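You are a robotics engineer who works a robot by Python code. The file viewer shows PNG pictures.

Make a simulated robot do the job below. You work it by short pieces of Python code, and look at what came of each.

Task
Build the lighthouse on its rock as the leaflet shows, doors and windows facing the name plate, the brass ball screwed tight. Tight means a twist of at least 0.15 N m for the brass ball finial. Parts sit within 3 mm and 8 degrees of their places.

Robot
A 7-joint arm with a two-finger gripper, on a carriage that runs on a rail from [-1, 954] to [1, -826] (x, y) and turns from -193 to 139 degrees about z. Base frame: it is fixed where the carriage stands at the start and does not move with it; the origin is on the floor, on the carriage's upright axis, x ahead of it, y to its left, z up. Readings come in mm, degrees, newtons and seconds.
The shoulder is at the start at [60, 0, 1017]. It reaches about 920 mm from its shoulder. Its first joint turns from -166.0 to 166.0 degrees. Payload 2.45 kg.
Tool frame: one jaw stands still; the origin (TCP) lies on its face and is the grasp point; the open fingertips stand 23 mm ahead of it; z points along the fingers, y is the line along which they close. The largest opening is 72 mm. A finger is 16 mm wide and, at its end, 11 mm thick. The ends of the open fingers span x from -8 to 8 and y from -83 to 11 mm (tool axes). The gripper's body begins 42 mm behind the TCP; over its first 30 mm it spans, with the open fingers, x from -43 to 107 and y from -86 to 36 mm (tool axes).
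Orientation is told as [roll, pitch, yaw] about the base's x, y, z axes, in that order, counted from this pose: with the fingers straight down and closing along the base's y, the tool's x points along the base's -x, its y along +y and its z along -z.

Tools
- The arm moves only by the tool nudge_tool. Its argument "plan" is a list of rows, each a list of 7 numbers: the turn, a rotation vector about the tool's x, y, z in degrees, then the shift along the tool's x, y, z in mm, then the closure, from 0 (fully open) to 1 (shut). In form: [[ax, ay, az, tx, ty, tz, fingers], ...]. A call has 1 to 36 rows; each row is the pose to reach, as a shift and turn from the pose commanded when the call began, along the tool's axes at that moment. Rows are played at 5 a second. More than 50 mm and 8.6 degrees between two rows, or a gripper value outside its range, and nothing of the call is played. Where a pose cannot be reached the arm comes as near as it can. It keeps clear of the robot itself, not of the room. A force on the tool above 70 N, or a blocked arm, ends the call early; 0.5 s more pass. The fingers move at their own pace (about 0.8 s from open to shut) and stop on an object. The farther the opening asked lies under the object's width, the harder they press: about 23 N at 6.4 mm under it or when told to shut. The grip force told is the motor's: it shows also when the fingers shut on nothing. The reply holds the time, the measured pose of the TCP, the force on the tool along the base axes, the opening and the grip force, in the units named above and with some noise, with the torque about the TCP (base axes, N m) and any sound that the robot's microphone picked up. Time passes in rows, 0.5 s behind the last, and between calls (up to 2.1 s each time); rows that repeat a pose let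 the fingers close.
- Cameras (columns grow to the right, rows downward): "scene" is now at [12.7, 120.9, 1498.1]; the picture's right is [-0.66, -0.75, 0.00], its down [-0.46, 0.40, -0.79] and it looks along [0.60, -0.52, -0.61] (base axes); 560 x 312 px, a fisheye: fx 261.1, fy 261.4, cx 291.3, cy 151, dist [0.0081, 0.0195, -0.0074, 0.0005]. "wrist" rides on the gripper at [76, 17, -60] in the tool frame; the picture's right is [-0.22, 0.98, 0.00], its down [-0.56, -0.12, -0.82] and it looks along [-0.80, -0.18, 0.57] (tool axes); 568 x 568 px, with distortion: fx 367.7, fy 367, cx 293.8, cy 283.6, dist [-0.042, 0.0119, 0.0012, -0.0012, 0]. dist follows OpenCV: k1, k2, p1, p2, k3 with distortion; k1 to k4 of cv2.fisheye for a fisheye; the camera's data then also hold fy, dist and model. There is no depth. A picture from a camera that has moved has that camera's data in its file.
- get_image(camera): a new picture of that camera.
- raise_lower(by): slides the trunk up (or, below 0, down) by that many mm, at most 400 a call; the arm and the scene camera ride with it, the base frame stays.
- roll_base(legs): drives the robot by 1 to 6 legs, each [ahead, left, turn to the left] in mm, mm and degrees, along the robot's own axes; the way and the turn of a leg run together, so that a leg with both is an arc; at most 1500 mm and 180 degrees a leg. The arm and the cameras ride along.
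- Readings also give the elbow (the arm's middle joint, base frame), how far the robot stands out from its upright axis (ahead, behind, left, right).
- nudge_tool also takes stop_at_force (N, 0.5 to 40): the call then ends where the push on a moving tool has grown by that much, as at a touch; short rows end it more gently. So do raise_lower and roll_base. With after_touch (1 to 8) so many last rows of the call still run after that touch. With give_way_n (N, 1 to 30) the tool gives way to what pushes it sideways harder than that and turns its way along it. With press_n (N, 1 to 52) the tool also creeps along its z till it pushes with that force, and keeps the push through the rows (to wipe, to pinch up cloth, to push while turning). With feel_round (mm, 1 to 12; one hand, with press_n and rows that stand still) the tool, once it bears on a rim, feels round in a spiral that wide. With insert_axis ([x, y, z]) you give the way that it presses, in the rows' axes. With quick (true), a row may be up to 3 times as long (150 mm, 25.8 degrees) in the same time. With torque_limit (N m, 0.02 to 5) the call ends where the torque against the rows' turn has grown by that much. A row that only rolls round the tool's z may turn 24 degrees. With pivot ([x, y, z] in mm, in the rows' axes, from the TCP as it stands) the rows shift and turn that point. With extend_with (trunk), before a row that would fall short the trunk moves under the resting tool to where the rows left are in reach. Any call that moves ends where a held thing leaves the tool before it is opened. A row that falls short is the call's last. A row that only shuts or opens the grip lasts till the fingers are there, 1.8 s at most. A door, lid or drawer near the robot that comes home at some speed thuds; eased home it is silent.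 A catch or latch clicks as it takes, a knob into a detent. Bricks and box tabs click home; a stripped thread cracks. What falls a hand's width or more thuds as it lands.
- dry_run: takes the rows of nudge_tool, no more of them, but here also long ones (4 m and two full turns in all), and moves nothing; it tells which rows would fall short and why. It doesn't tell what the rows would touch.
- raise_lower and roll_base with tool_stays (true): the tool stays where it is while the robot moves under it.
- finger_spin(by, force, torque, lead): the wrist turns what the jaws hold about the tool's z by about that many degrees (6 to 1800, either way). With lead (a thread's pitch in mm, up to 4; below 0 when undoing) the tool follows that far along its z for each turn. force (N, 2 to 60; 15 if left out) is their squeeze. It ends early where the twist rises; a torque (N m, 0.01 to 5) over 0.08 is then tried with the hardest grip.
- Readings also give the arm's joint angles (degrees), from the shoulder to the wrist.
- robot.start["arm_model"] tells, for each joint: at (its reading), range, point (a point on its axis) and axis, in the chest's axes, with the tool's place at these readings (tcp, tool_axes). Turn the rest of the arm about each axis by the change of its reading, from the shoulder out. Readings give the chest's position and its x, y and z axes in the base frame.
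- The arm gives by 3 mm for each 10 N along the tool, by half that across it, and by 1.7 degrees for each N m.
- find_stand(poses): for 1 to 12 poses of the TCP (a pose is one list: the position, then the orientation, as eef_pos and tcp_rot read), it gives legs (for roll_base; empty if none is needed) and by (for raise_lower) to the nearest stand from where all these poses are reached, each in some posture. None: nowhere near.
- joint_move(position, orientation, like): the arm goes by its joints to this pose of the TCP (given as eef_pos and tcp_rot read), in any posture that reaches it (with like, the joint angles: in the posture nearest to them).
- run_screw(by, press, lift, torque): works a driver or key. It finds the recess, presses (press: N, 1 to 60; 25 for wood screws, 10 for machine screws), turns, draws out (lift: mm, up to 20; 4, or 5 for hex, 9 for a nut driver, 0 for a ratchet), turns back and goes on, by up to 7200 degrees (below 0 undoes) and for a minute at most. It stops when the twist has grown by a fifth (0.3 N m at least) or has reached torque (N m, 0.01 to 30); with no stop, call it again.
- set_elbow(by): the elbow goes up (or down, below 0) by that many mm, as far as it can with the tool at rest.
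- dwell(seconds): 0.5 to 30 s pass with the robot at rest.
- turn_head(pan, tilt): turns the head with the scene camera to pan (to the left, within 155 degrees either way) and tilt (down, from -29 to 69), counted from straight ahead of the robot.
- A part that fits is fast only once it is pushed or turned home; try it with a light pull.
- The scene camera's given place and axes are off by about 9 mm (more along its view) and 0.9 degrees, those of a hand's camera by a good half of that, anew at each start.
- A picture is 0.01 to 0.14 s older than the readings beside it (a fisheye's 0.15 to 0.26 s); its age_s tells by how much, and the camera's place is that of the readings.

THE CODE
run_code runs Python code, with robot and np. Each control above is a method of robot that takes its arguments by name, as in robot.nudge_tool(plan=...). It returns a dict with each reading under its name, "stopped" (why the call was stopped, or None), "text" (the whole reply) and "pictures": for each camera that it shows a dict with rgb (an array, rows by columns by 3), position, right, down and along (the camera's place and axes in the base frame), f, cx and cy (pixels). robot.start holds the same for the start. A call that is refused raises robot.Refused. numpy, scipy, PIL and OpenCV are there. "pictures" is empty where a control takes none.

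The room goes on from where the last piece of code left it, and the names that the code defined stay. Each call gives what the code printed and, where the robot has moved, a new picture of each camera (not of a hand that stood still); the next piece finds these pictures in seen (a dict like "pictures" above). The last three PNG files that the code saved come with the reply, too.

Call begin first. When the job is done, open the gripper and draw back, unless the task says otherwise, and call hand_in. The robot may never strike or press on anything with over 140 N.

Request:
begin()

```text
The code runs in /workdir/runs/start0.
time: 0.0
eef_pos: [239.7, -390.1, 1103.7]
tcp_rot: [0.0, 0.0, 0.0]
ft_force: [0.5, 0.7, -0.4]
moment: [0.01, -0.01, 0.04]
finger_gap: 71.9
grasp_force: 0.1
joint angles: [31.6, 15.7, -41.2, 105.7, -9.1, 74.0, -97.7]
elbow: [163.5, -92.1, 1399.4]
trunk travel left (down, up): [-500.0, 90.0]
robot x, y, heading: [-3.3, 2.7, 0.0]
stands out: [296.0, 228.0, 1164.0, 1036.0]
chest position: [-0.2, 0.5, 1017.3]
chest axes: [[1.0, 0.0, 0.0], [0.0, 1.0, 0.0], [0.0, 0.0, 1.0]]
head pan, tilt: [-41.2, 37.6]
at 0 s; pictures: scene, wrist
```

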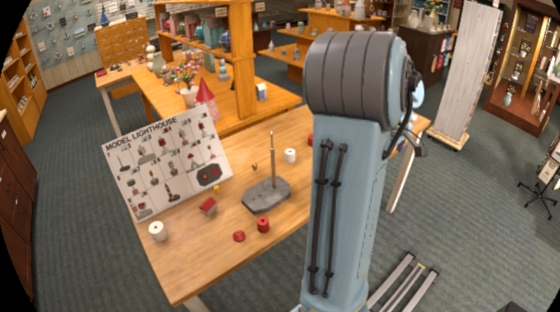

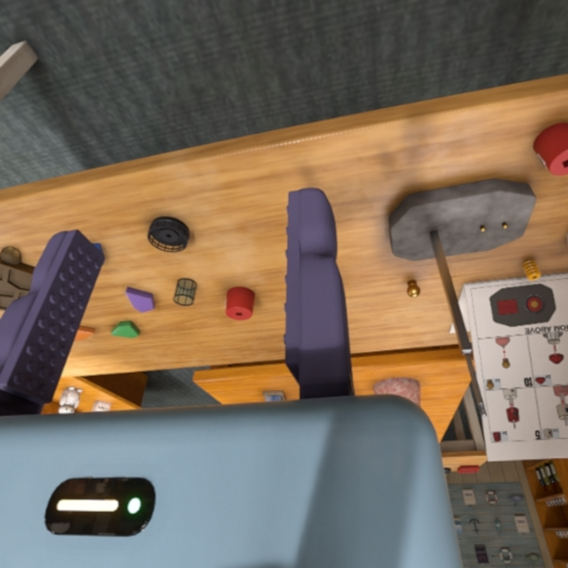

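```python
import numpy as np, cv2
from PIL import Image
s=robot.start
for k,v in s.items():
    if k not in('pictures','text'): print(k,v)
for c,p in s['pictures'].items():
    print(c,{k:v for k,v in p.items() if k!='rgb'})
def save(img,name,sc=1,box=None):
    a=img['rgb'] if isinstance(img,dict) else img
    if box is not None: a=a[box[1]:box[3],box[0]:box[2]]
    a=cv2.resize(np.ascontiguousarray(a),None,fx=sc,fy=sc,interpolation=cv2.INTER_CUBIC)
    Image.fromarray(a).save(name)
save(s['pictures']['scene'],'a.png',3)
save(s['pictures']['wrist'],'b.png',2)
print([m for m in dir(robot) if not m.startswith('_')])
```

```text
stopped None
time 0.0
eef_pos [239.7, -390.1, 1103.7]
tcp_rot [0.0, 0.0, 0.0]
ft_force [0.5, 0.7, -0.4]
moment [0.01, -0.01, 0.04]
finger_gap 71.9
grasp_force 0.1
joint angles [31.6, 15.7, -41.2, 105.7, -9.1, 74.0, -97.7]
elbow [163.5, -92.1, 1399.4]
trunk travel left (down, up) [-500.0, 90.0]
robot x, y, heading [-3.3, 2.7, 0.0]
stands out [296.0, 228.0, 1164.0, 1036.0]
chest position [-0.2, 0.5, 1017.3]
chest axes [[1.0, 0.0, 0.0], [0.0, 1.0, 0.0], [0.0, 0.0, 1.0]]
head pan, tilt [-41.2, 37.6]
arm_model {'at': [31.64, 15.71, -41.17, 105.66, -9.11, 74.05, -97.74], 'range': [[-164.0, 164.0], [-84.0, 118.0], [-147.0, 147.0], [2.0, 147.0], [-164.0, 164.0], [-164.0, 164.0], [-172.0, 172.0]], 'point': [[60.0, 0.0, -168.4], [60.0, 0.0, 0.0], [88.1, -17.3, 117.2], [164.0, -93.7, 382.9], [195.9, -198.6, 369.0], [239.8, -389.7, 268.4], [239.9, -389.7, 198.4]], 'axis': [[0.0, 0.0, -1.0], [0.5246, 0.8513, 0.0], [0.2306, -0.1421, 0.9626], [0.9344, 0.3084, -0.1783], [0.1992, -0.8673, -0.4561], [0.8581, -0.1166, -0.5001], [0.0001, -0.0001, -1.0]], 'slides': [False, False, False, False, False, False, False], 'tcp': [239.9, -389.8, 86.8], 'tool_axes': [[-1.0, -0.0001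, -0.0001], [-0.0001, 1.0, -0.0001], [0.0001, -0.0001, -1.0]]}
scene {'position': array([  12.7,  120.9, 1498.1]), 'right': array([-0.6586, -0.7525,  0.    ]), 'down': array([-0.4592,  0.4019, -0.7922]), 'along': array([ 0.5961, -0.5218, -0.6102]), 'f': 261.1, 'cx': 291.3, 'cy': 151.0, 'fy': 261.4, 'dist': array([ 0.0081,  0.0195, -0.0074,  0.0005]), 'model': 'fisheye', 'age_s': 0.19}
wrist {'position': array([ 163.8, -372.3, 1163.8]), 'right': array([ 2.156e-01,  9.765e-01, -9.000e-04]), 'down': array([ 0.5598, -0.1228,  0.8195]), 'along': array([ 0.8001, -0.1772, -0.5731]), 'f': 367.7, 'cx': 293.8, 'cy': 283.6, 'fy': 367.0, 'dist': array([-0.042 ,  0.0119,  0.0012, -0.0012,  0.    ]), 'model': 'radial', 'age_s': 0.123}
['Refused', 'start']
at 0 s; pictures: a.png, b.png
```

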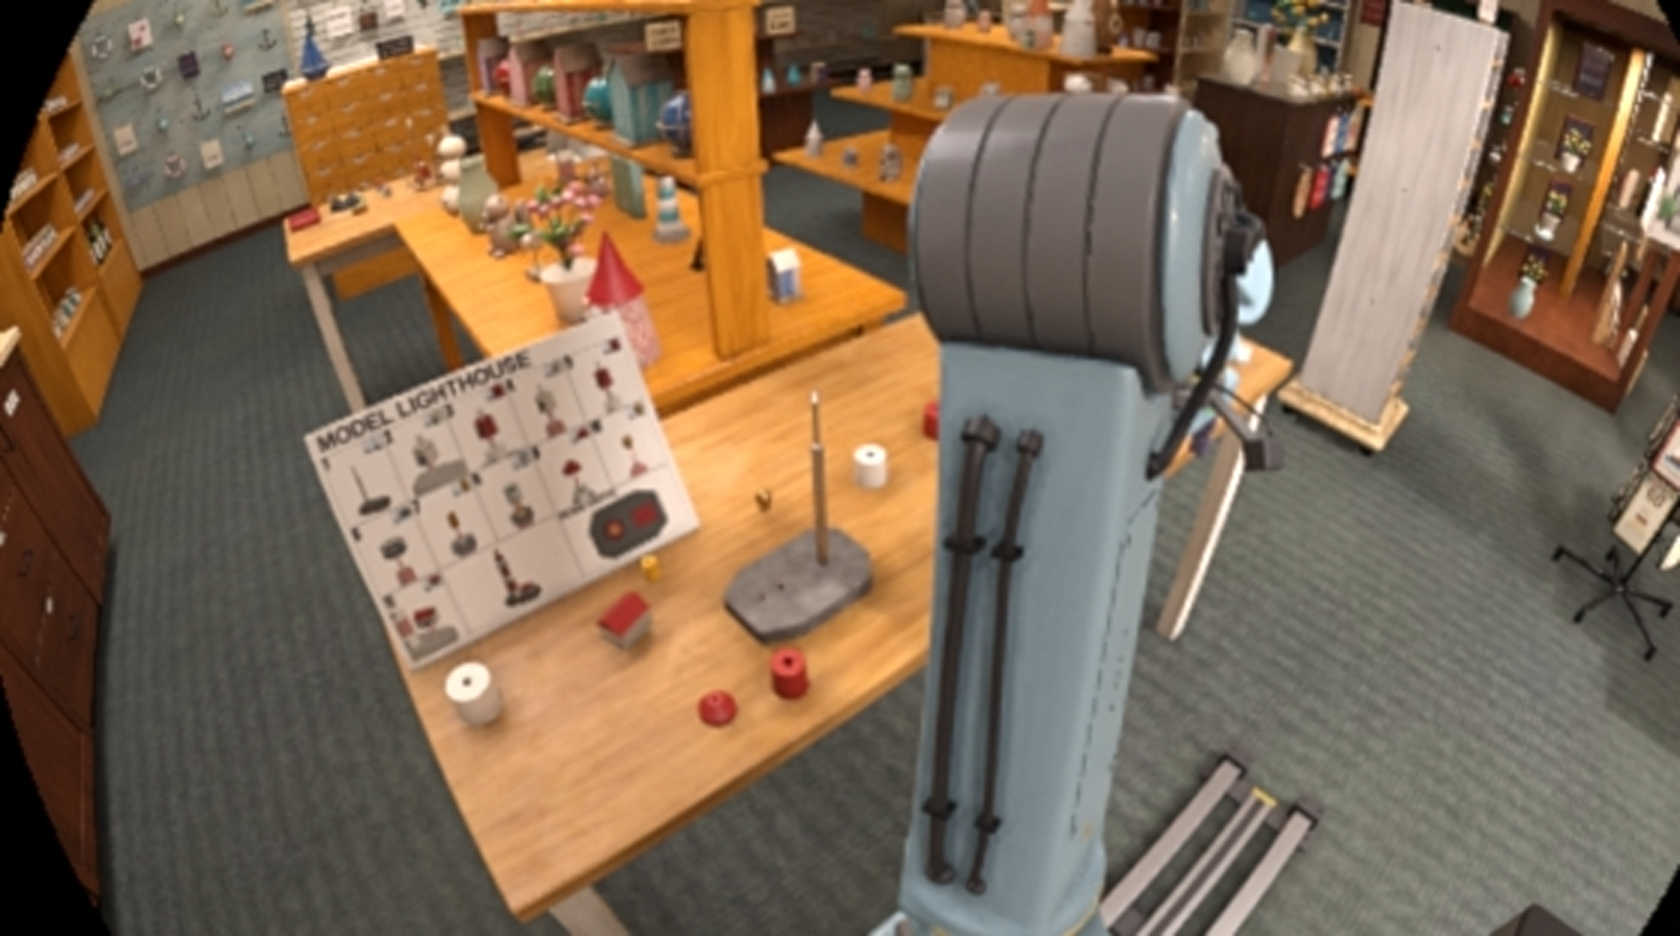

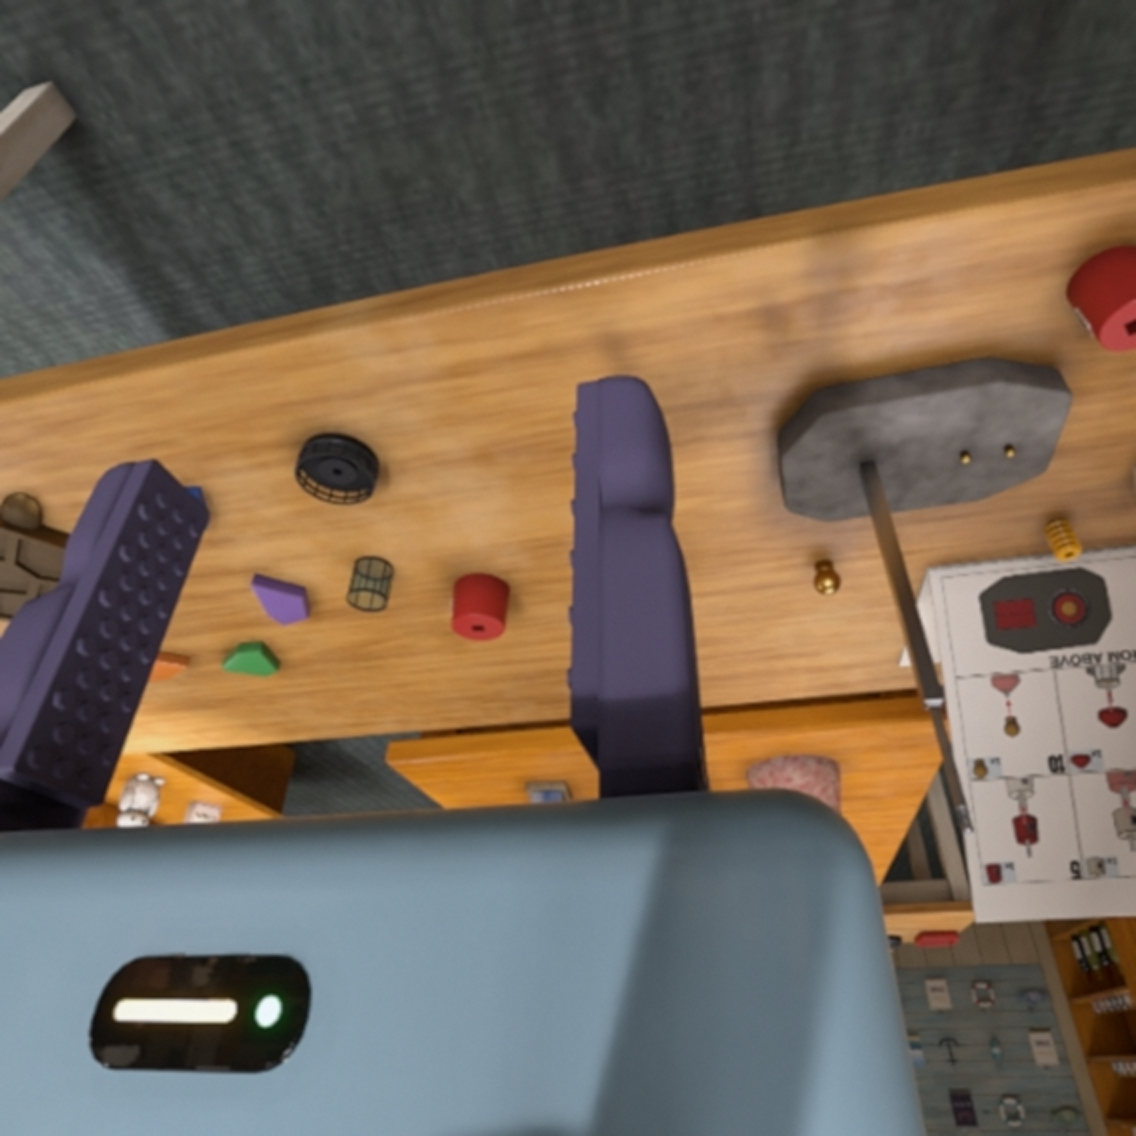

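```python
from scipy.spatial.transform import Rotation as Rot
np.set_printoptions(precision=2,suppress=True,linewidth=150)
R0=np.diag([-1.,1,-1])
def rpy2R(r): return Rot.from_euler('xyz',r,degrees=True).as_matrix()@R0
def R2rpy(R): return Rot.from_matrix(R@R0.T).as_euler('xyz',degrees=True)
def Kof(p): return np.array([[p['f'],0,p['cx']],[0,p['fy'],p['cy']],[0,0,1.]])
def camR(p):
    M=np.array([p['right'],p['down'],p['along']]).T
    u,_,vt=np.linalg.svd(M); return u@vt
def und(p,uv):
    uv=np.array(uv,float).reshape(-1,1,2)
    if p['model']=='fisheye': n=cv2.fisheye.undistortPoints(uv,Kof(p),np.array(p['dist'],float))
    else: n=cv2.undistortPoints(uv,Kof(p),np.array(p['dist'],float))
    return n.reshape(-1,2)
def ray(p,uv):
    n=und(p,uv)[0]; d=camR(p)@np.array([n[0],n[1],1]); return np.array(p['position'],float),d/np.linalg.norm(d)
def proj(p,X):
    X=np.array(X,float).reshape(-1,3); c=(X-p['position'])@camR(p)
    if p['model']=='fisheye': o,_=cv2.fisheye.projectPoints(c.reshape(-1,1,3),np.zeros(3),np.zeros(3),Kof(p),np.array(p['dist'],float))
    else: o,_=cv2.projectPoints(c.reshape(-1,1,3),np.zeros(3),np.zeros(3),Kof(p),np.array(p['dist'],float))
    return o.reshape(-1,2)
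def tri(*obs):
    A=np.zeros((3,3));b=np.zeros(3);rs=[]
    for p,uv in obs:
        o,d=ray(p,uv);M=np.eye(3)-np.outer(d,d);A+=M;b+=M@o;rs.append((o,M))
    X=np.linalg.solve(A,b); return X,np.array([np.linalg.norm(M@(X-o)) for o,M in rs])
def onz(p,uv,z):
    o,d=ray(p,uv); return o+d*(z-o[2])/d[2]
S0=s['pictures']['scene'];W0=s['pictures']['wrist']
print('rodbase',tri((S0,(273.7,187.3)),(W0,(434,233))))
print('rodtop',tri((S0,(271.5,131)),(W0,(484,415))))
print('ball',tri((S0,(254.5,165)),(W0,(413,290))))
print('lamp',tri((S0,(216.7,189)),(W0,(531,269))))
print('peg',tri((S0,(254,198.7)),(W0,(504.5,225.5))))
print('leaf top right',tri((S0,(206,104.5)),(W0,(488,460))))
print('leaf bot right',tri((S0,(233,176)),(W0,(465,285))))
```

```text
rodbase (array([ 552.91, -266.71,  827.44]), array([3.24, 3.24]))
rodtop (array([ 550.36, -270.31, 1066.65]), array([1.81, 1.81]))
ball (array([ 702.45, -287.08,  821.17]), array([0.38, 0.38]))
lamp (array([ 689.36, -103.16,  815.44]), array([0.86, 0.86]))
peg (array([ 551.9 , -178.8 ,  830.96]), array([3.95, 3.95]))
leaf top right (array([ 870.88, -200.28, 1060.82]), array([0.52, 0.52]))
leaf bot right (array([ 724.5 , -195.39,  805.4 ]), array([3.9, 3.9]))
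at 0 s; pictures: none, as the robot has not moved
```

```python
for n,uv in dict(whiteL=(159,235),roof=(239,237),red1=(263.5,228),house=(208.5,210),whiteR=(290,158),corner=(173,305),edge=(305,222),leafBL=(137,222),tablefar=(306,105),rock1=(242,202),rock2=(256,213),rock3=(291,195)).items(): print(n,onz(S0,uv,802))
for n,uv in dict(gal=(168,232),cage=(186,286),red2=(241,297),purple=(140,298),green=(125,330),edge1=(0,198),edge2=(560,92),far1=(100,372),far2=(440,346),puzzle=(10,280)).items(): print(n,onz(W0,uv,802))
print(onz(S0,(102,146),1060))
```

```text
whiteL [637.83 164.65 802.  ]
roof [466.22 -55.85 802.  ]
red1 [ 445.13 -138.09  802.  ]
house [629.   -32.01 802.  ]
whiteR [ 659.92 -438.3   802.  ]
corner [384.52 228.95 802.  ]
edge [ 375.27 -256.37  802.  ]
leafBL [743.68 218.6  802.  ]
tablefar [ 962.6  -822.76  802.  ]
rock1 [ 584.86 -147.06  802.  ]
rock2 [ 511.93 -156.42  802.  ]
rock3 [ 497.64 -302.12  802.  ]
gal [ 503.57 -632.56  802.  ]
cage [ 635.77 -668.71  802.  ]
red2 [ 689.84 -586.78  802.  ]
purple [ 653.35 -769.02  802.  ]
green [ 759.66 -869.82  802.  ]
edge1 [ 394.39 -817.25  802.  ]
edge2 [ 398.64 -151.82  802.  ]
far1 [  959.82 -1076.95   802.  ]
far2 [ 984.31 -210.74  802.  ]
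puzzle [ 552.57 -959.85  802.  ]
[ 888.42  215.36 1060.  ]
at 0 s; pictures: none, as the robot has not moved
```

```python
ST={'r':s,'g':0.0}
def upd(r):
    ST['r']=r; return r
def pose(r=None):
    r=r or ST['r']; return np.array(r['eef_pos'],float),rpy2R(r['tcp_rot'])
def show(r):
    print('t',r.get('time'),'pos',r['eef_pos'],'rot',r['tcp_rot'],'F',r['ft_force'],'M',r['moment'],'gap',r['finger_gap'],'gf',r['grasp_force'],'stop',r['stopped'])
def mkrows(way,g=None,step=40,ang=7.5,start=None):
    p0,Rr0=start if start is not None else pose()
    g=ST['g'] if g is None else g
    rows=[];pa,Ra=p0,Rr0
    for p,R in way:
        p=np.array(p,float); R=Ra if R is None else R
        dr=Rot.from_matrix(Ra.T@R).as_rotvec()
        n=int(max(1,np.ceil(np.linalg.norm(p-pa)/step),np.ceil(np.degrees(np.linalg.norm(dr))/ang)))
        for i in range(1,n+1):
            f=i/n; pi=pa+(p-pa)*f; Ri=Ra@Rot.from_rotvec(dr*f).as_matrix()
            rows.append(list(np.degrees(Rot.from_matrix(Rr0.T@Ri).as_rotvec()))+list(Rr0.T@(pi-p0))+[g])
        pa,Ra=p,R
    return [[float(x) for x in r] for r in rows]
def go(p,R=None,g=None,step=40,ang=7.5,via=(),quiet=False,**kw):
    if R is not None and np.array(R).shape==(3,): R=rpy2R(R)
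    way=[(a,(rpy2R(b) if b is not None and np.array(b).shape==(3,) else b)) for a,b in via]+[(p,R)]
    rows=mkrows(way,g,step,ang)
    assert len(rows)<=36,len(rows)
    if g is not None: ST['g']=g
    r=upd(robot.nudge_tool(plan=rows,**kw))
    if not quiet: show(r)
    return r
def dry(p,R=None,via=()):
    if R is not None and np.array(R).shape==(3,): R=rpy2R(R)
    way=[(a,(rpy2R(b) if b is not None and np.array(b).shape==(3,) else b)) for a,b in via]+[(p,R)]
    r=robot.dry_run(plan=mkrows(way,None,60,12)); print(r['text']); return r
def pic(c='wrist'):
    r=robot.get_image(camera=c); return r['pictures'][c]
dry([560,40,1150],[0,0,0],via=[([300,-350,1180],None)])
r=go([560,40,1150],[0,0,0],via=[([300,-350,1180],None)])
print(r['text'])
W1=r['pictures']['wrist']
save(np.rot90(W1['rgb'],2),'a.png',2)
```

```text
every row is in reach
t 3.5 pos [559.6, 40.0, 1149.4] rot [-0.1, 0.1, -0.1] F [-0.5, -0.2, -0.1] M [0.02, 0.04, 0.05] gap 71.9 gf 0.0 stop None
time: 3.5
eef_pos: [559.6, 40.0, 1149.4]
tcp_rot: [-0.1, 0.1, -0.1]
ft_force: [-0.5, -0.2, -0.1]
moment: [0.02, 0.04, 0.05]
finger_gap: 71.9
grasp_force: 0.0
joint angles: [-17.3, 21.4, -17.8, 85.3, -19.4, 88.5, -27.1]
elbow: [240.5, 43.3, 1383.1]
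joints allow a turn about the tool's z of: [290.0, -160.0]
trunk travel left (down, up): [-500.0, 90.0]
robot x, y, heading: [-3.3, 2.7, 0.0]
stands out: [620.0, 228.0, 1164.0, 1036.0]
chest position: [-0.3, 0.2, 1017.8]
chest axes: [[1.0, -0.0001, 0.0001], [0.0001, 1.0, 0.0004], [-0.0001, -0.0004, 1.0]]
head pan, tilt: [-41.2, 37.6]
Traceback (most recent call last):
  File "code4", line 40, in <module>
    W1=r['pictures']['wrist']
       ~~~~~~~~~~~~~^^^^^^^^^
KeyError: 'wrist'
at 4 s; pictures: scene, wrist
```

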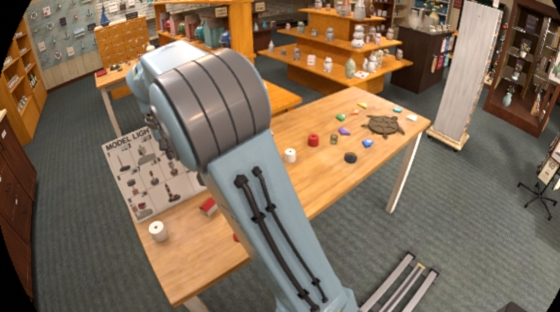

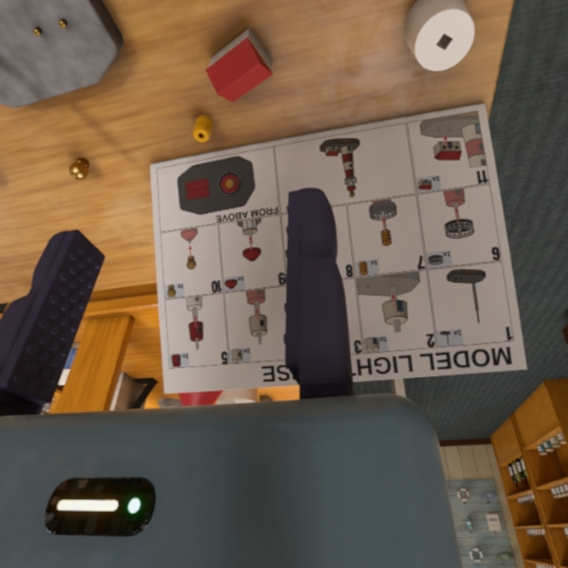

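```python
W1=seen['wrist'];S1=seen['scene']
L=[]
for y in (140,30,-80):
    r=go([715,y,1030],[0,-25,0])
    L.append(pic())
for i,p in enumerate(L): save(np.rot90(p['rgb'][:420],2),f'l{i}.png',2.5)
```

```text
t 5.3 pos [715.1, 142.2, 1030.8] rot [0.2, -25.0, 0.0] F [0.3, -0.6, -0.4] M [0.02, -0.01, -0.02] gap 71.9 gf 0.1 stop None
t 6.4 pos [715.5, 30.7, 1028.6] rot [0.3, -25.0, 0.0] F [-1.5, 0.1, 0.2] M [0.04, -0.01, -0.03] gap 71.9 gf 0.0 stop None
t 7.5 pos [716.4, -80.6, 1031.6] rot [-0.3, -24.7, 0.2] F [-0.4, -0.6, 0.1] M [0.01, 0.01, -0.02] gap 71.9 gf 0.1 stop None
at 7 s; pictures: scene, wrist, l0.png, l1.png, l2.png
```

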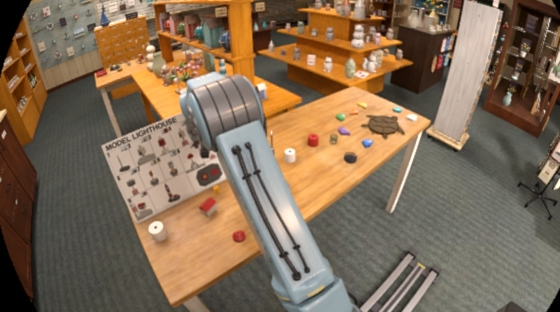

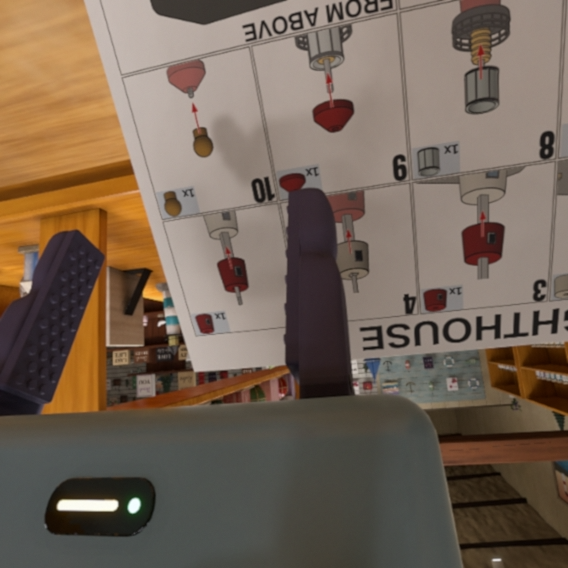

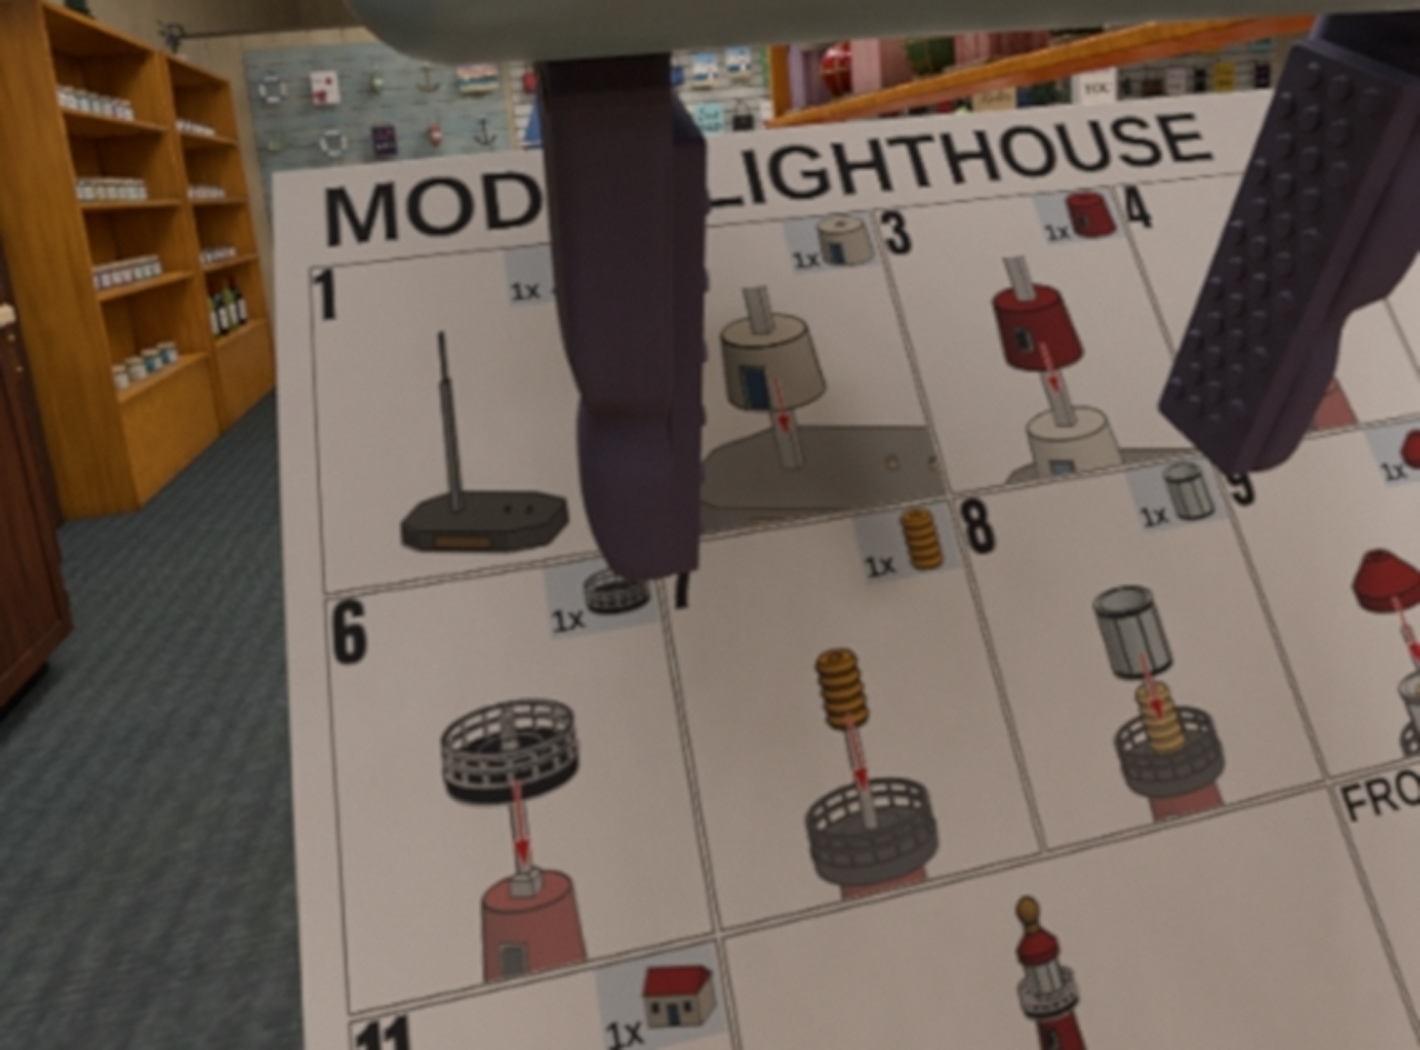

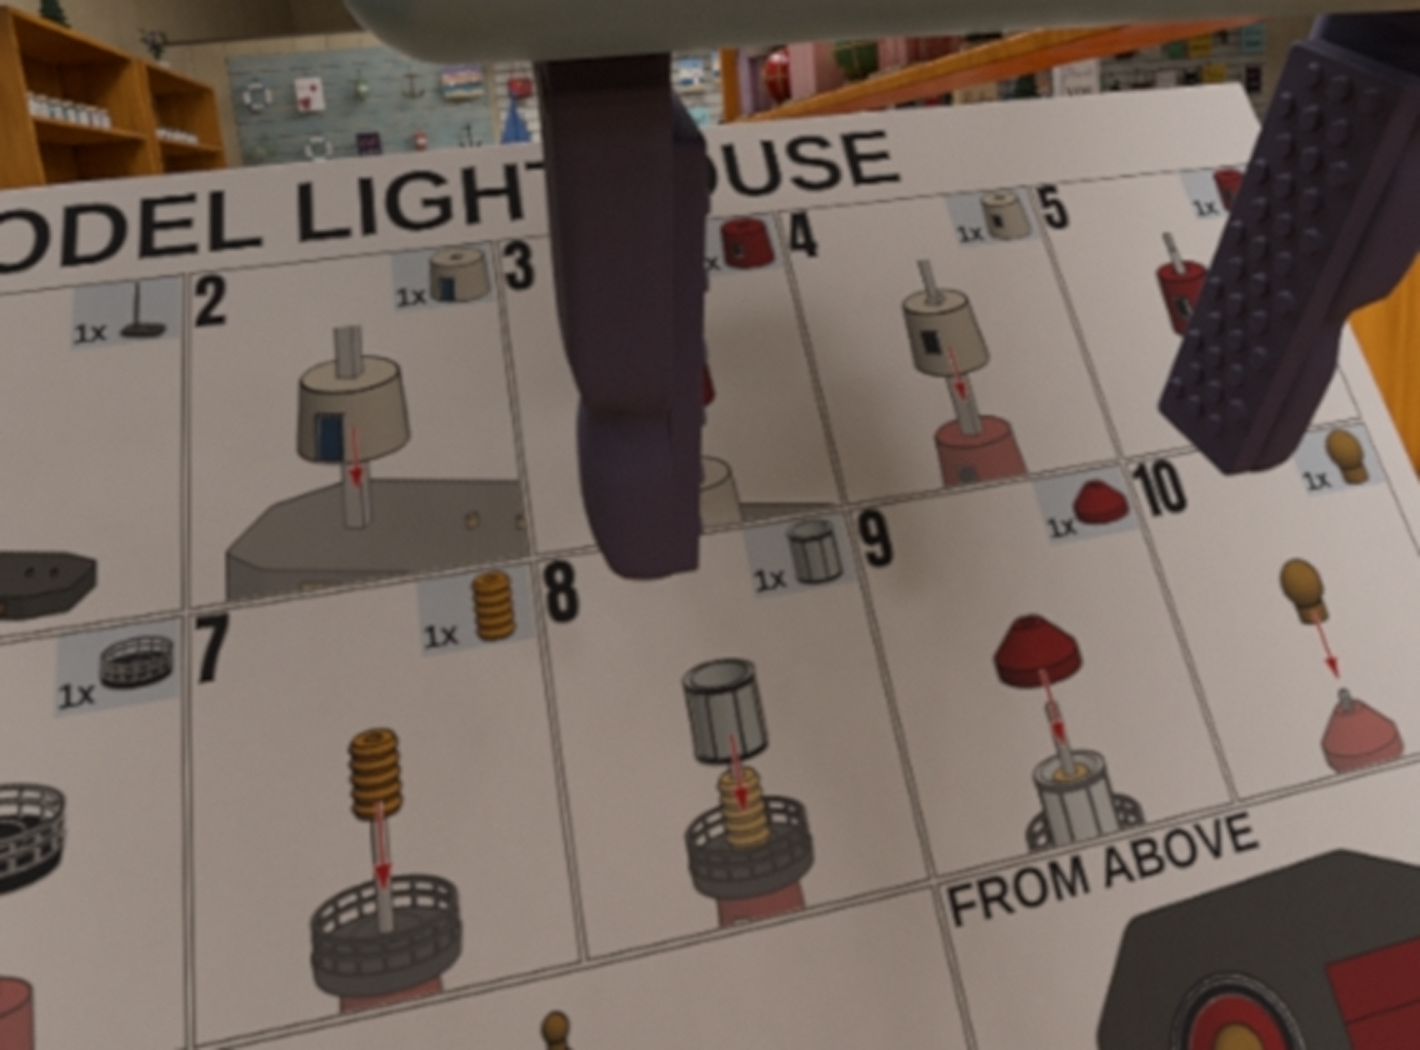

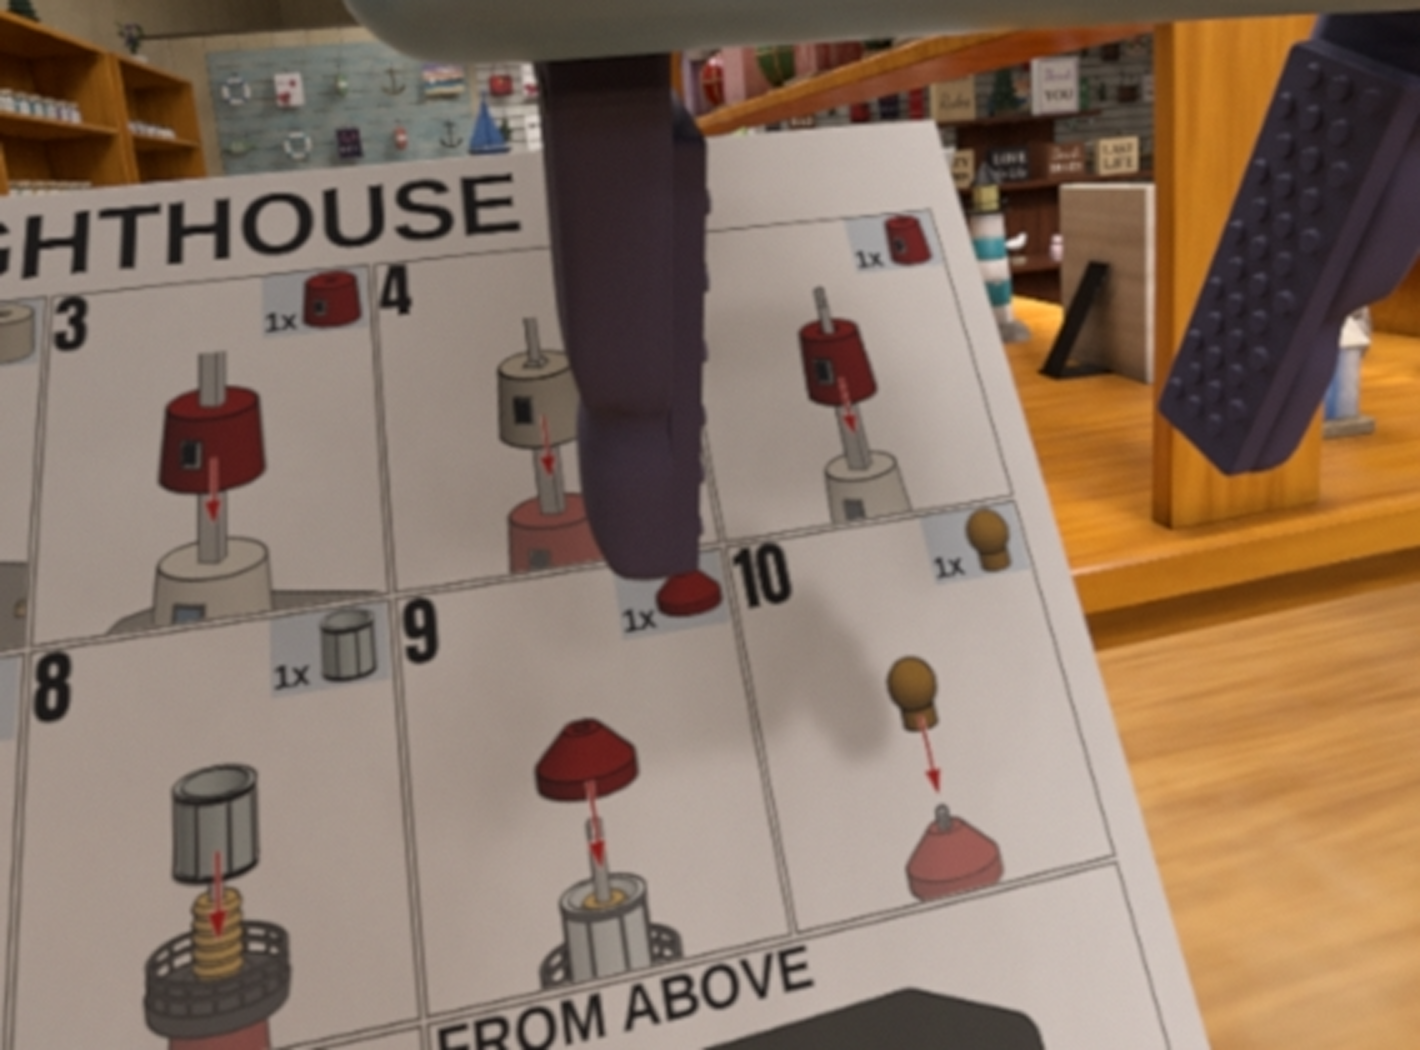

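```python
L2=[]
for y in (-70,40,150):
    r=go([690,y,950],[0,-12,0])
    L2.append(pic())
for i,p in enumerate(L2): save(np.rot90(p['rgb'][:420],2),f'l{i}.png',2.5)
```

```text
t 8.5 pos [688.7, -72.4, 952.2] rot [0.1, -12.5, -0.3] F [0.0, 0.0, 0.0] M [-0.04, -0.04, 0.02] gap 71.9 gf 0.1 stop None
t 9.5 pos [690.6, 41.7, 950.6] rot [-0.2, -12.2, -0.1] F [0.4, 0.2, -0.4] M [0.03, -0.01, -0.01] gap 71.9 gf 0.1 stop None
t 10.5 pos [690.0, 148.9, 948.0] rot [0.1, -11.9, 0.2] F [0.7, 0.6, 0.2] M [0.0, 0.05, 0.0] gap 71.9 gf 0.1 stop None
at 10 s; pictures: scene, wrist, l0.png, l1.png, l2.png
```

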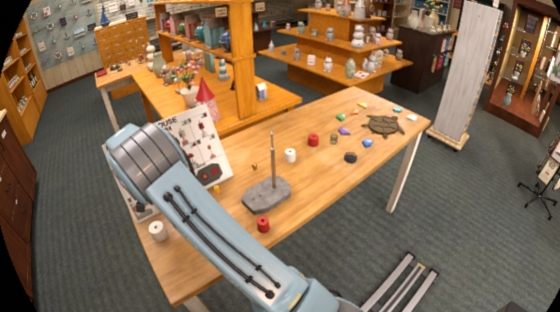

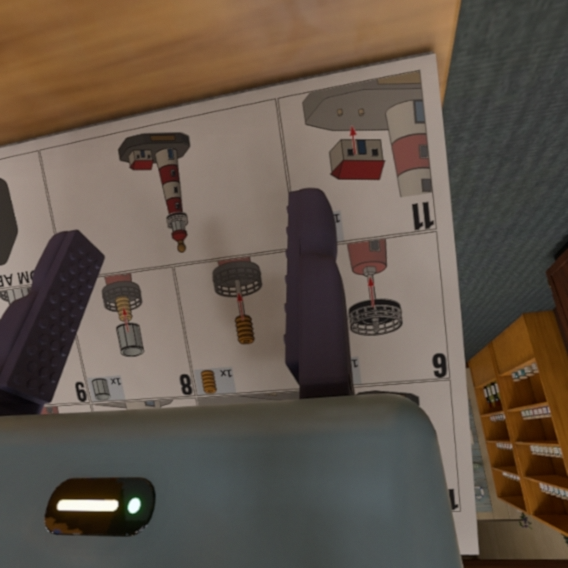

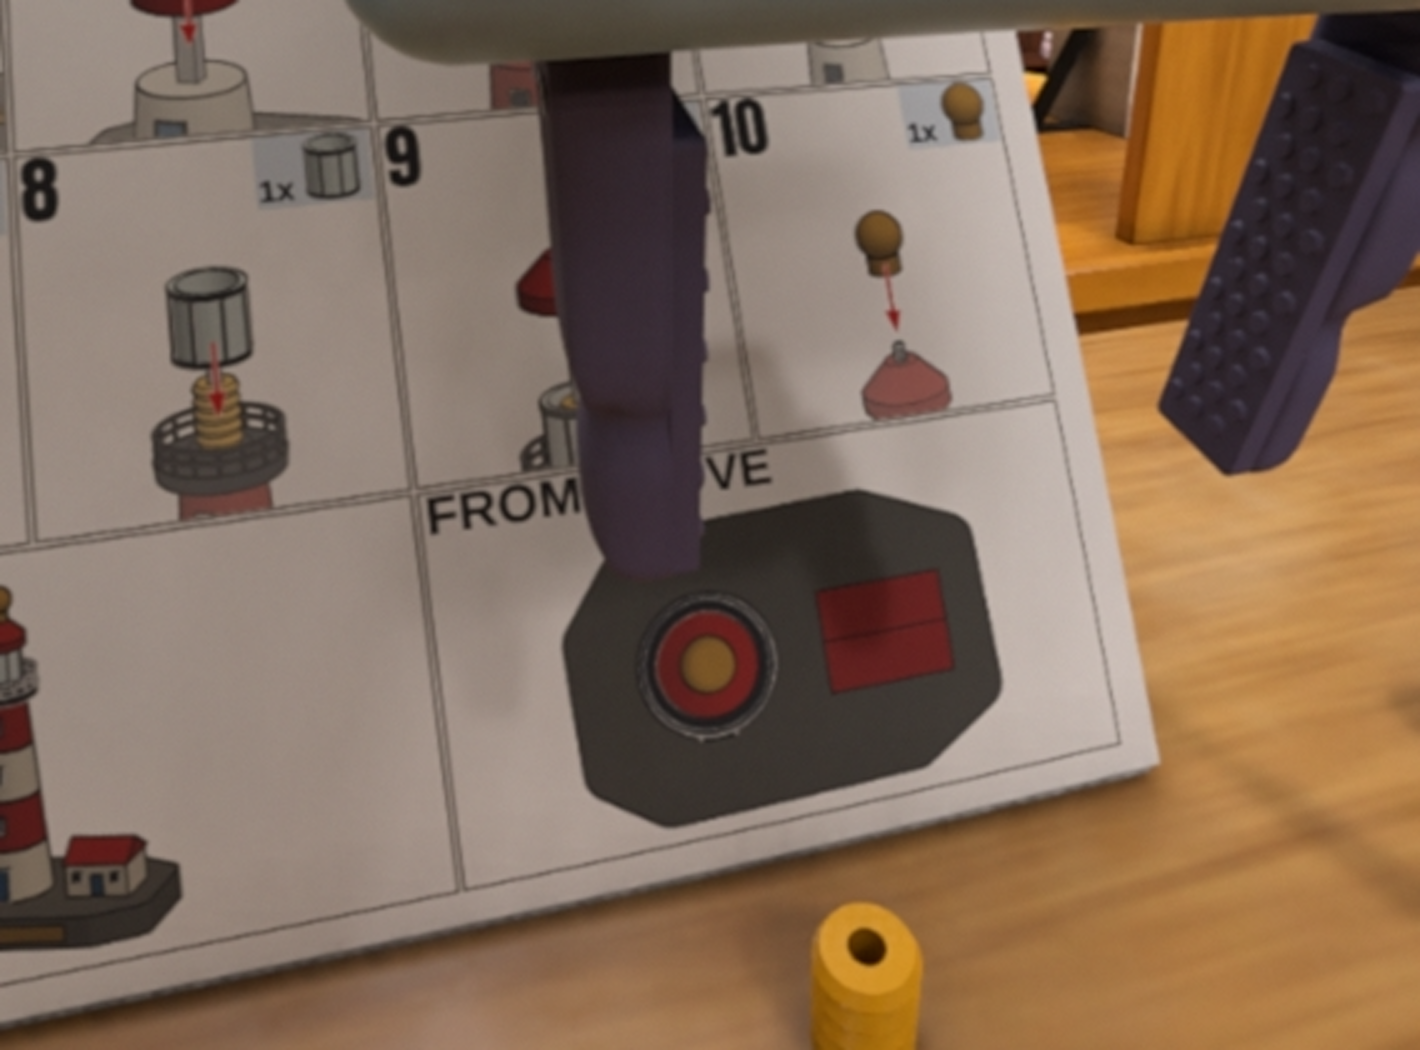

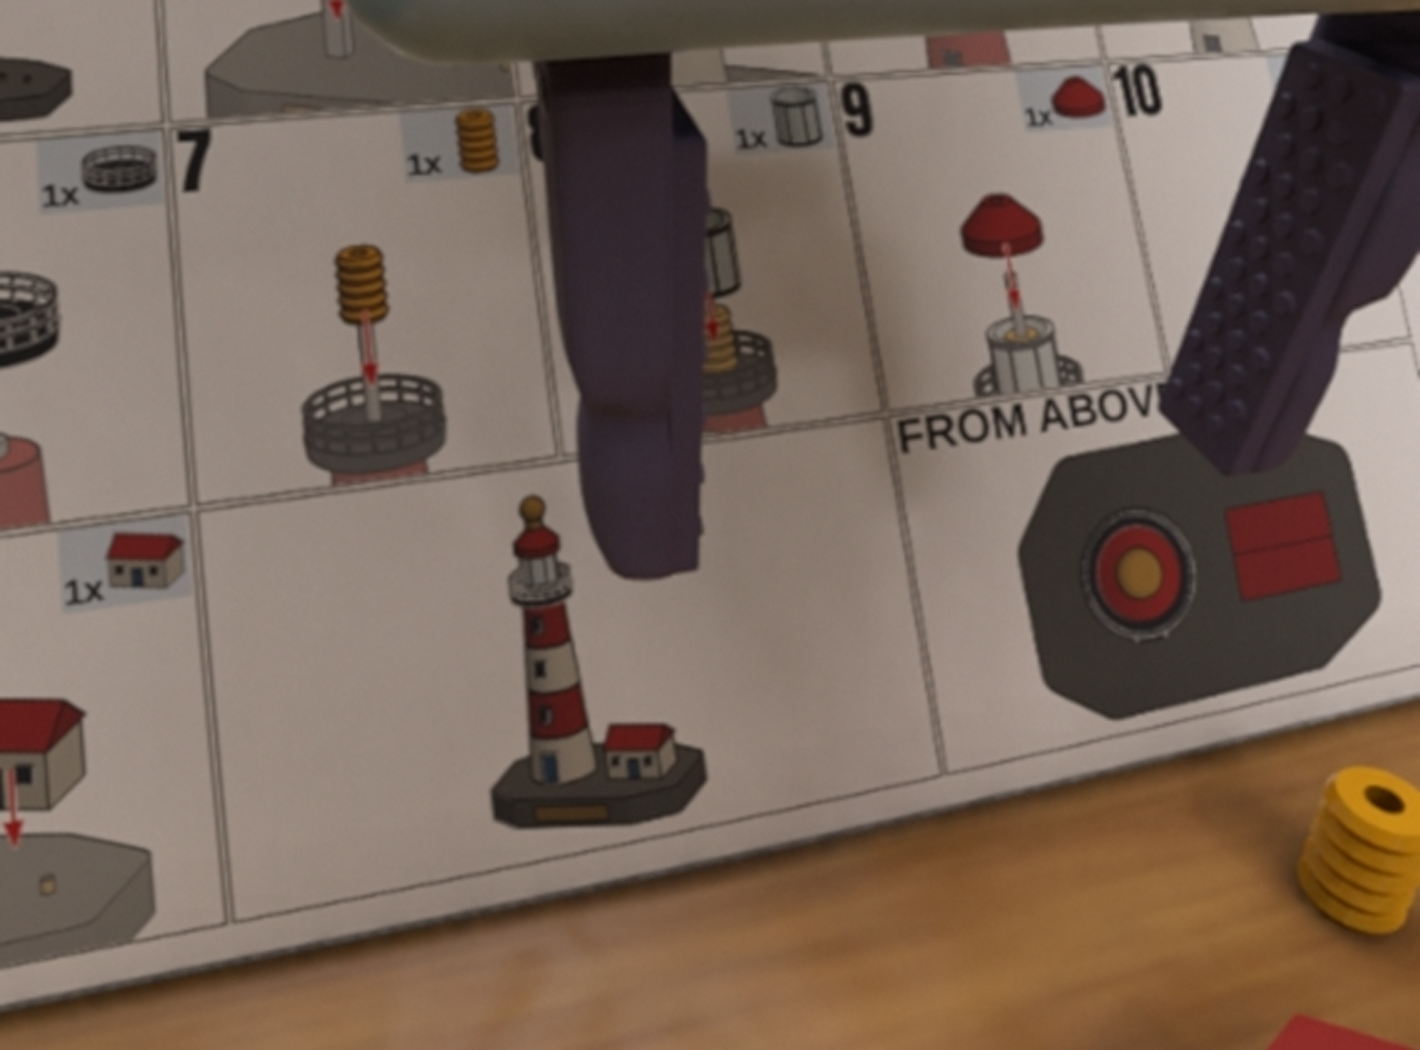

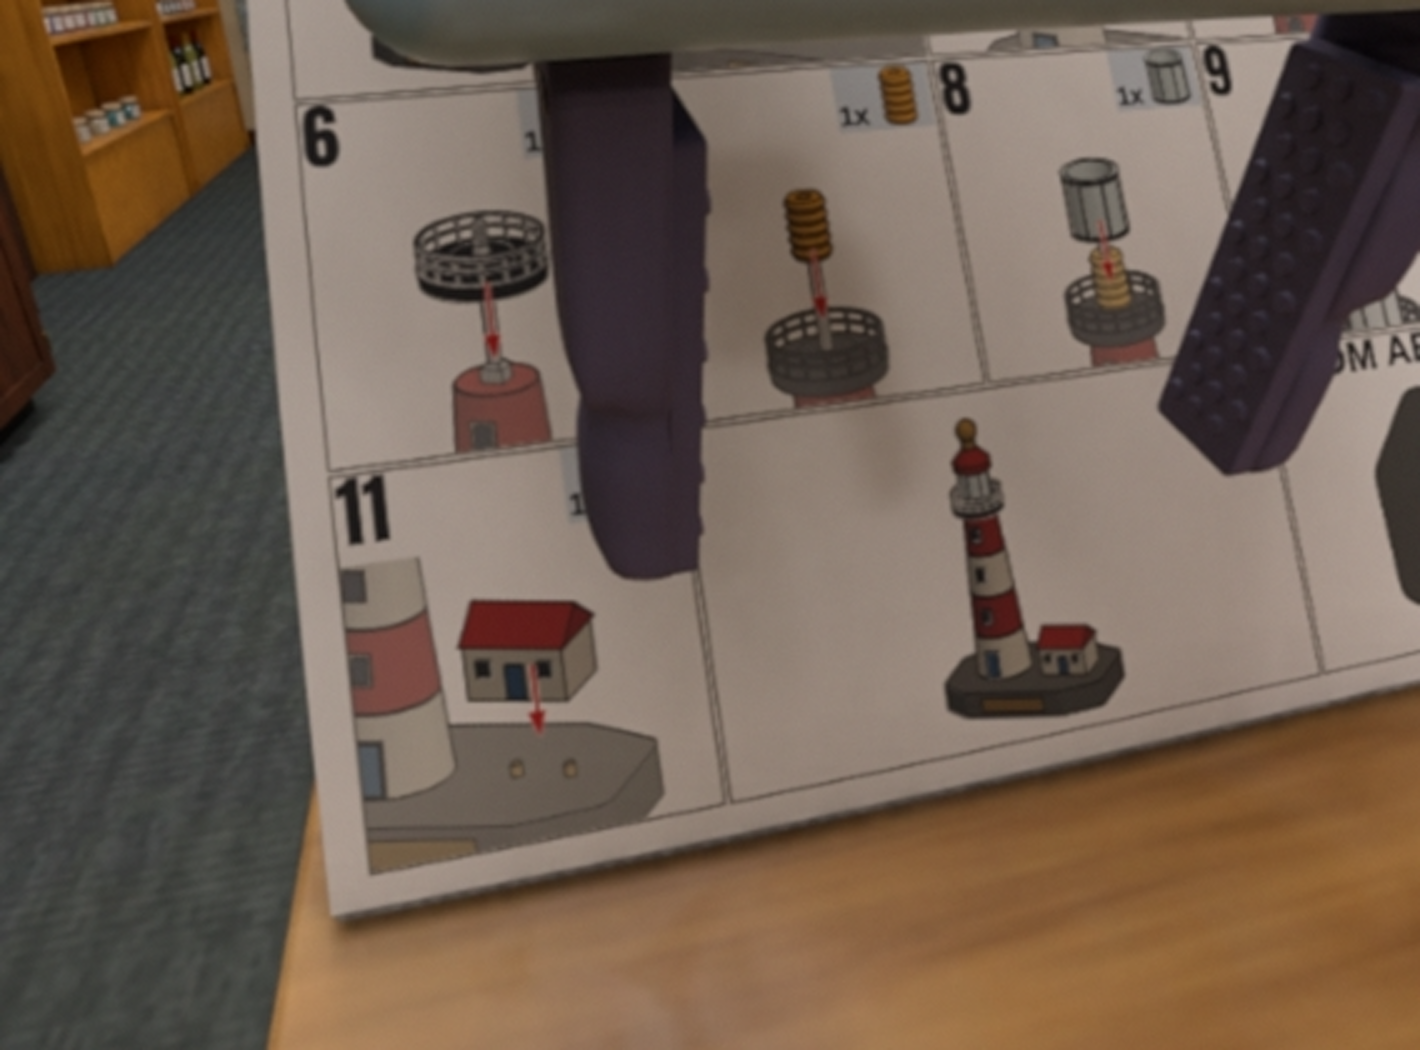

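```python
for i in range(4):
    r=robot.get_image(camera='wrist'); p=r['pictures']['wrist']
    if i==0: print(r['text']); print(r.keys())
    print(p['position'],np.round(p['along']*1000,1),np.round(p['right']*1000,1),r.get('eef_pos'),r.get('tcp_rot'))
for i in range(4):
    r=upd(robot.dwell(seconds=0.5)); show(r)
P,R=pose()
print(R.T@(p['position']-P)); print(np.round(R.T@camR(p),4).tolist())
P,R=pose(s); print(R.T@(W0['position']-P)); print(np.round(R.T@camR(W0),4).tolist())
```

```text
taken
dict_keys(['stopped', 'text', 'taken', 'pictures'])
[603.2 165.8 989.7] [ 899.9 -174.6 -399.6] [209.8 976.6  46. ] None None
[603.2 165.8 989.7] [ 899.9 -174.6 -399.6] [209.8 976.6  46. ] None None
[603.2 165.8 989.7] [ 899.9 -174.6 -399.6] [209.8 976.6  46. ] None None
[603.2 165.8 989.7] [ 899.9 -174.6 -399.6] [209.8 976.6  46. ] None None
t 11.0 pos [689.9, 149.3, 948.3] rot [0.2, -11.9, 0.2] F [-0.5, -0.9, 0.8] M [-0.02, 0.0, -0.02] gap 71.9 gf 0.0 stop None
t 11.5 pos [689.9, 149.2, 948.4] rot [0.2, -11.9, 0.2] F [-0.8, 0.0, -0.4] M [-0.04, 0.01, 0.0] gap 71.9 gf 0.0 stop None
t 12.0 pos [689.9, 149.3, 948.4] rot [0.2, -11.9, 0.2] F [0.9, -0.5, 0.5] M [0.03, -0.01, 0.02] gap 71.9 gf 0.0 stop None
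t 12.5 pos [689.9, 149.3, 948.4] rot [0.2, -11.9, 0.2] F [-0.9, 0.3, -0.2] M [0.0, 0.01, -0.01] gap 71.9 gf 0.0 stop None
[ 76.26  17.01 -58.22]
[[-0.2181, -0.5624, -0.7976], [0.9759, -0.1237, -0.1797], [0.0024, -0.8175, 0.5759]]
[ 75.9  17.8 -60.1]
[[-0.2156, -0.5598, -0.8001], [0.9765, -0.1228, -0.1772], [0.0009, -0.8195, 0.5731]]
at 12 s; pictures: scene, wrist
```

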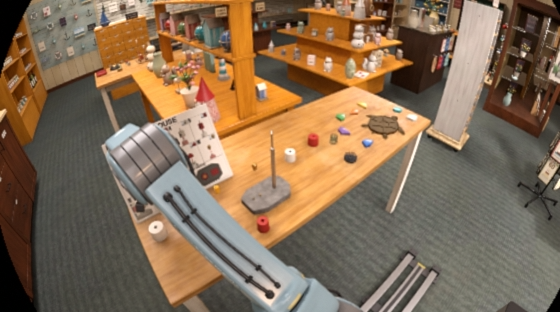

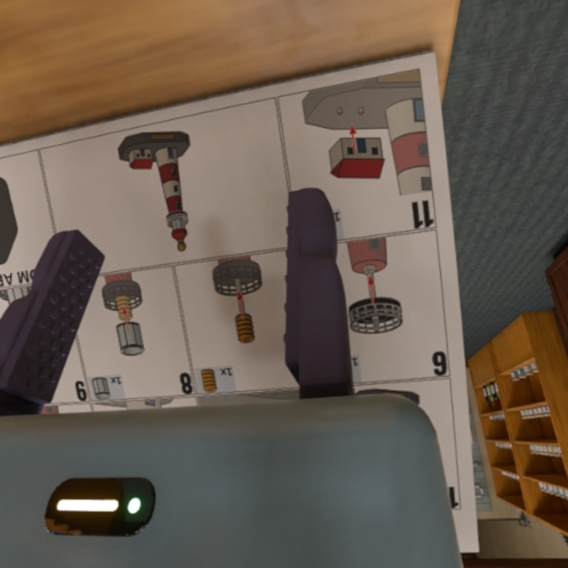

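```python
DB=[]
def snap(tag='',wait=0.5):
    r=upd(robot.dwell(seconds=wait)); p=dict(pic()); p['P'],p['R']=pose(r); p['tag']=tag; p['gap']=r['finger_gap']; p['q']=r['joint angles']
    p['pos0']=np.array(p['position']); p['Rc0']=camR(p)
    DB.append(p); return p
def rel(p): 
    return p['R'].T@(p['pos0']-p['P']), np.degrees(Rot.from_matrix((W0R).T@p['R'].T@p['Rc0']).as_rotvec())
W0R=pose(s)[1].T@camR(W0)
p=snap('cal'); print(rel(p))
for P,rp in [([660,150,1000],[0,0,0]),([650,160,1020],[0,-5,-35]),([640,60,1060],[20,0,-15]),([640,-20,1080],[-20,0,10]),([660,-90,1030],[0,-5,35]),([660,-40,1030],[0,-25,15])]:
    go(P,rp); p=snap('cal'); print(rel(p))
def sheet(ps,name,cols=3,sc=1,rot=True,rows=420):
    ims=[(np.rot90(p['rgb'][:rows],2) if rot else p['rgb'][:rows]) for p in ps]
    while len(ims)%cols: ims.append(np.zeros_like(ims[0]))
    save(np.vstack([np.hstack(ims[i:i+cols]) for i in range(0,len(ims),cols)]),name,sc)
sheet(DB[1:],'a.png')
```

```text
(array([ 75.15,  17.41, -59.11]), array([0.1 , 0.05, 0.04]))
t 13.9 pos [661.1, 148.8, 999.5] rot [-0.5, -0.1, -0.1] F [-0.5, 0.3, -0.4] M [-0.02, 0.0, 0.01] gap 71.9 gf 0.1 stop None
(array([ 76.93,  17.56, -57.82]), array([-0.03, -0.09,  0.19]))
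t 15.8 pos [647.1, 162.4, 1019.8] rot [0.0, -4.6, -34.8] F [0.1, 1.1, 0.1] M [-0.02, -0.01, 0.0] gap 71.9 gf 0.0 stop None
(array([ 73.94,  18.42, -59.02]), array([-0.02, -0.07,  0.16]))
t 17.5 pos [639.2, 58.6, 1062.6] rot [19.9, -0.3, -15.3] F [-0.1, 0.5, -0.2] M [-0.02, 0.03, -0.01] gap 71.9 gf 0.0 stop None
(array([ 74.94,  15.93, -58.89]), array([ 0.18, -0.07,  0.15]))
t 19.8 pos [639.3, -19.1, 1078.3] rot [-19.8, 0.3, 10.2] F [0.9, -0.1, -0.4] M [0.01, -0.01, 0.03] gap 71.9 gf 0.0 stop None
(array([ 75.45,  16.21, -58.98]), array([ 0.1 , -0.11,  0.14]))
t 21.8 pos [660.5, -91.6, 1029.0] rot [0.1, -5.4, 35.0] F [0.7, 0.8, 0.1] M [0.0, -0.03, -0.01] gap 71.9 gf 0.1 stop None
(array([ 74.48,  16.19, -60.65]), array([ 0.04, -0.32,  0.08]))
t 23.6 pos [661.3, -37.4, 1030.6] rot [-0.5, -24.8, 15.2] F [-0.1, -0.1, -0.2] M [0.01, 0.03, 0.02] gap 71.9 gf 0.1 stop None
(array([ 75.28,  16.16, -57.73]), array([ 0.03, -0.24,  0.13]))
at 24 s; pictures: scene, wrist, a.png
```

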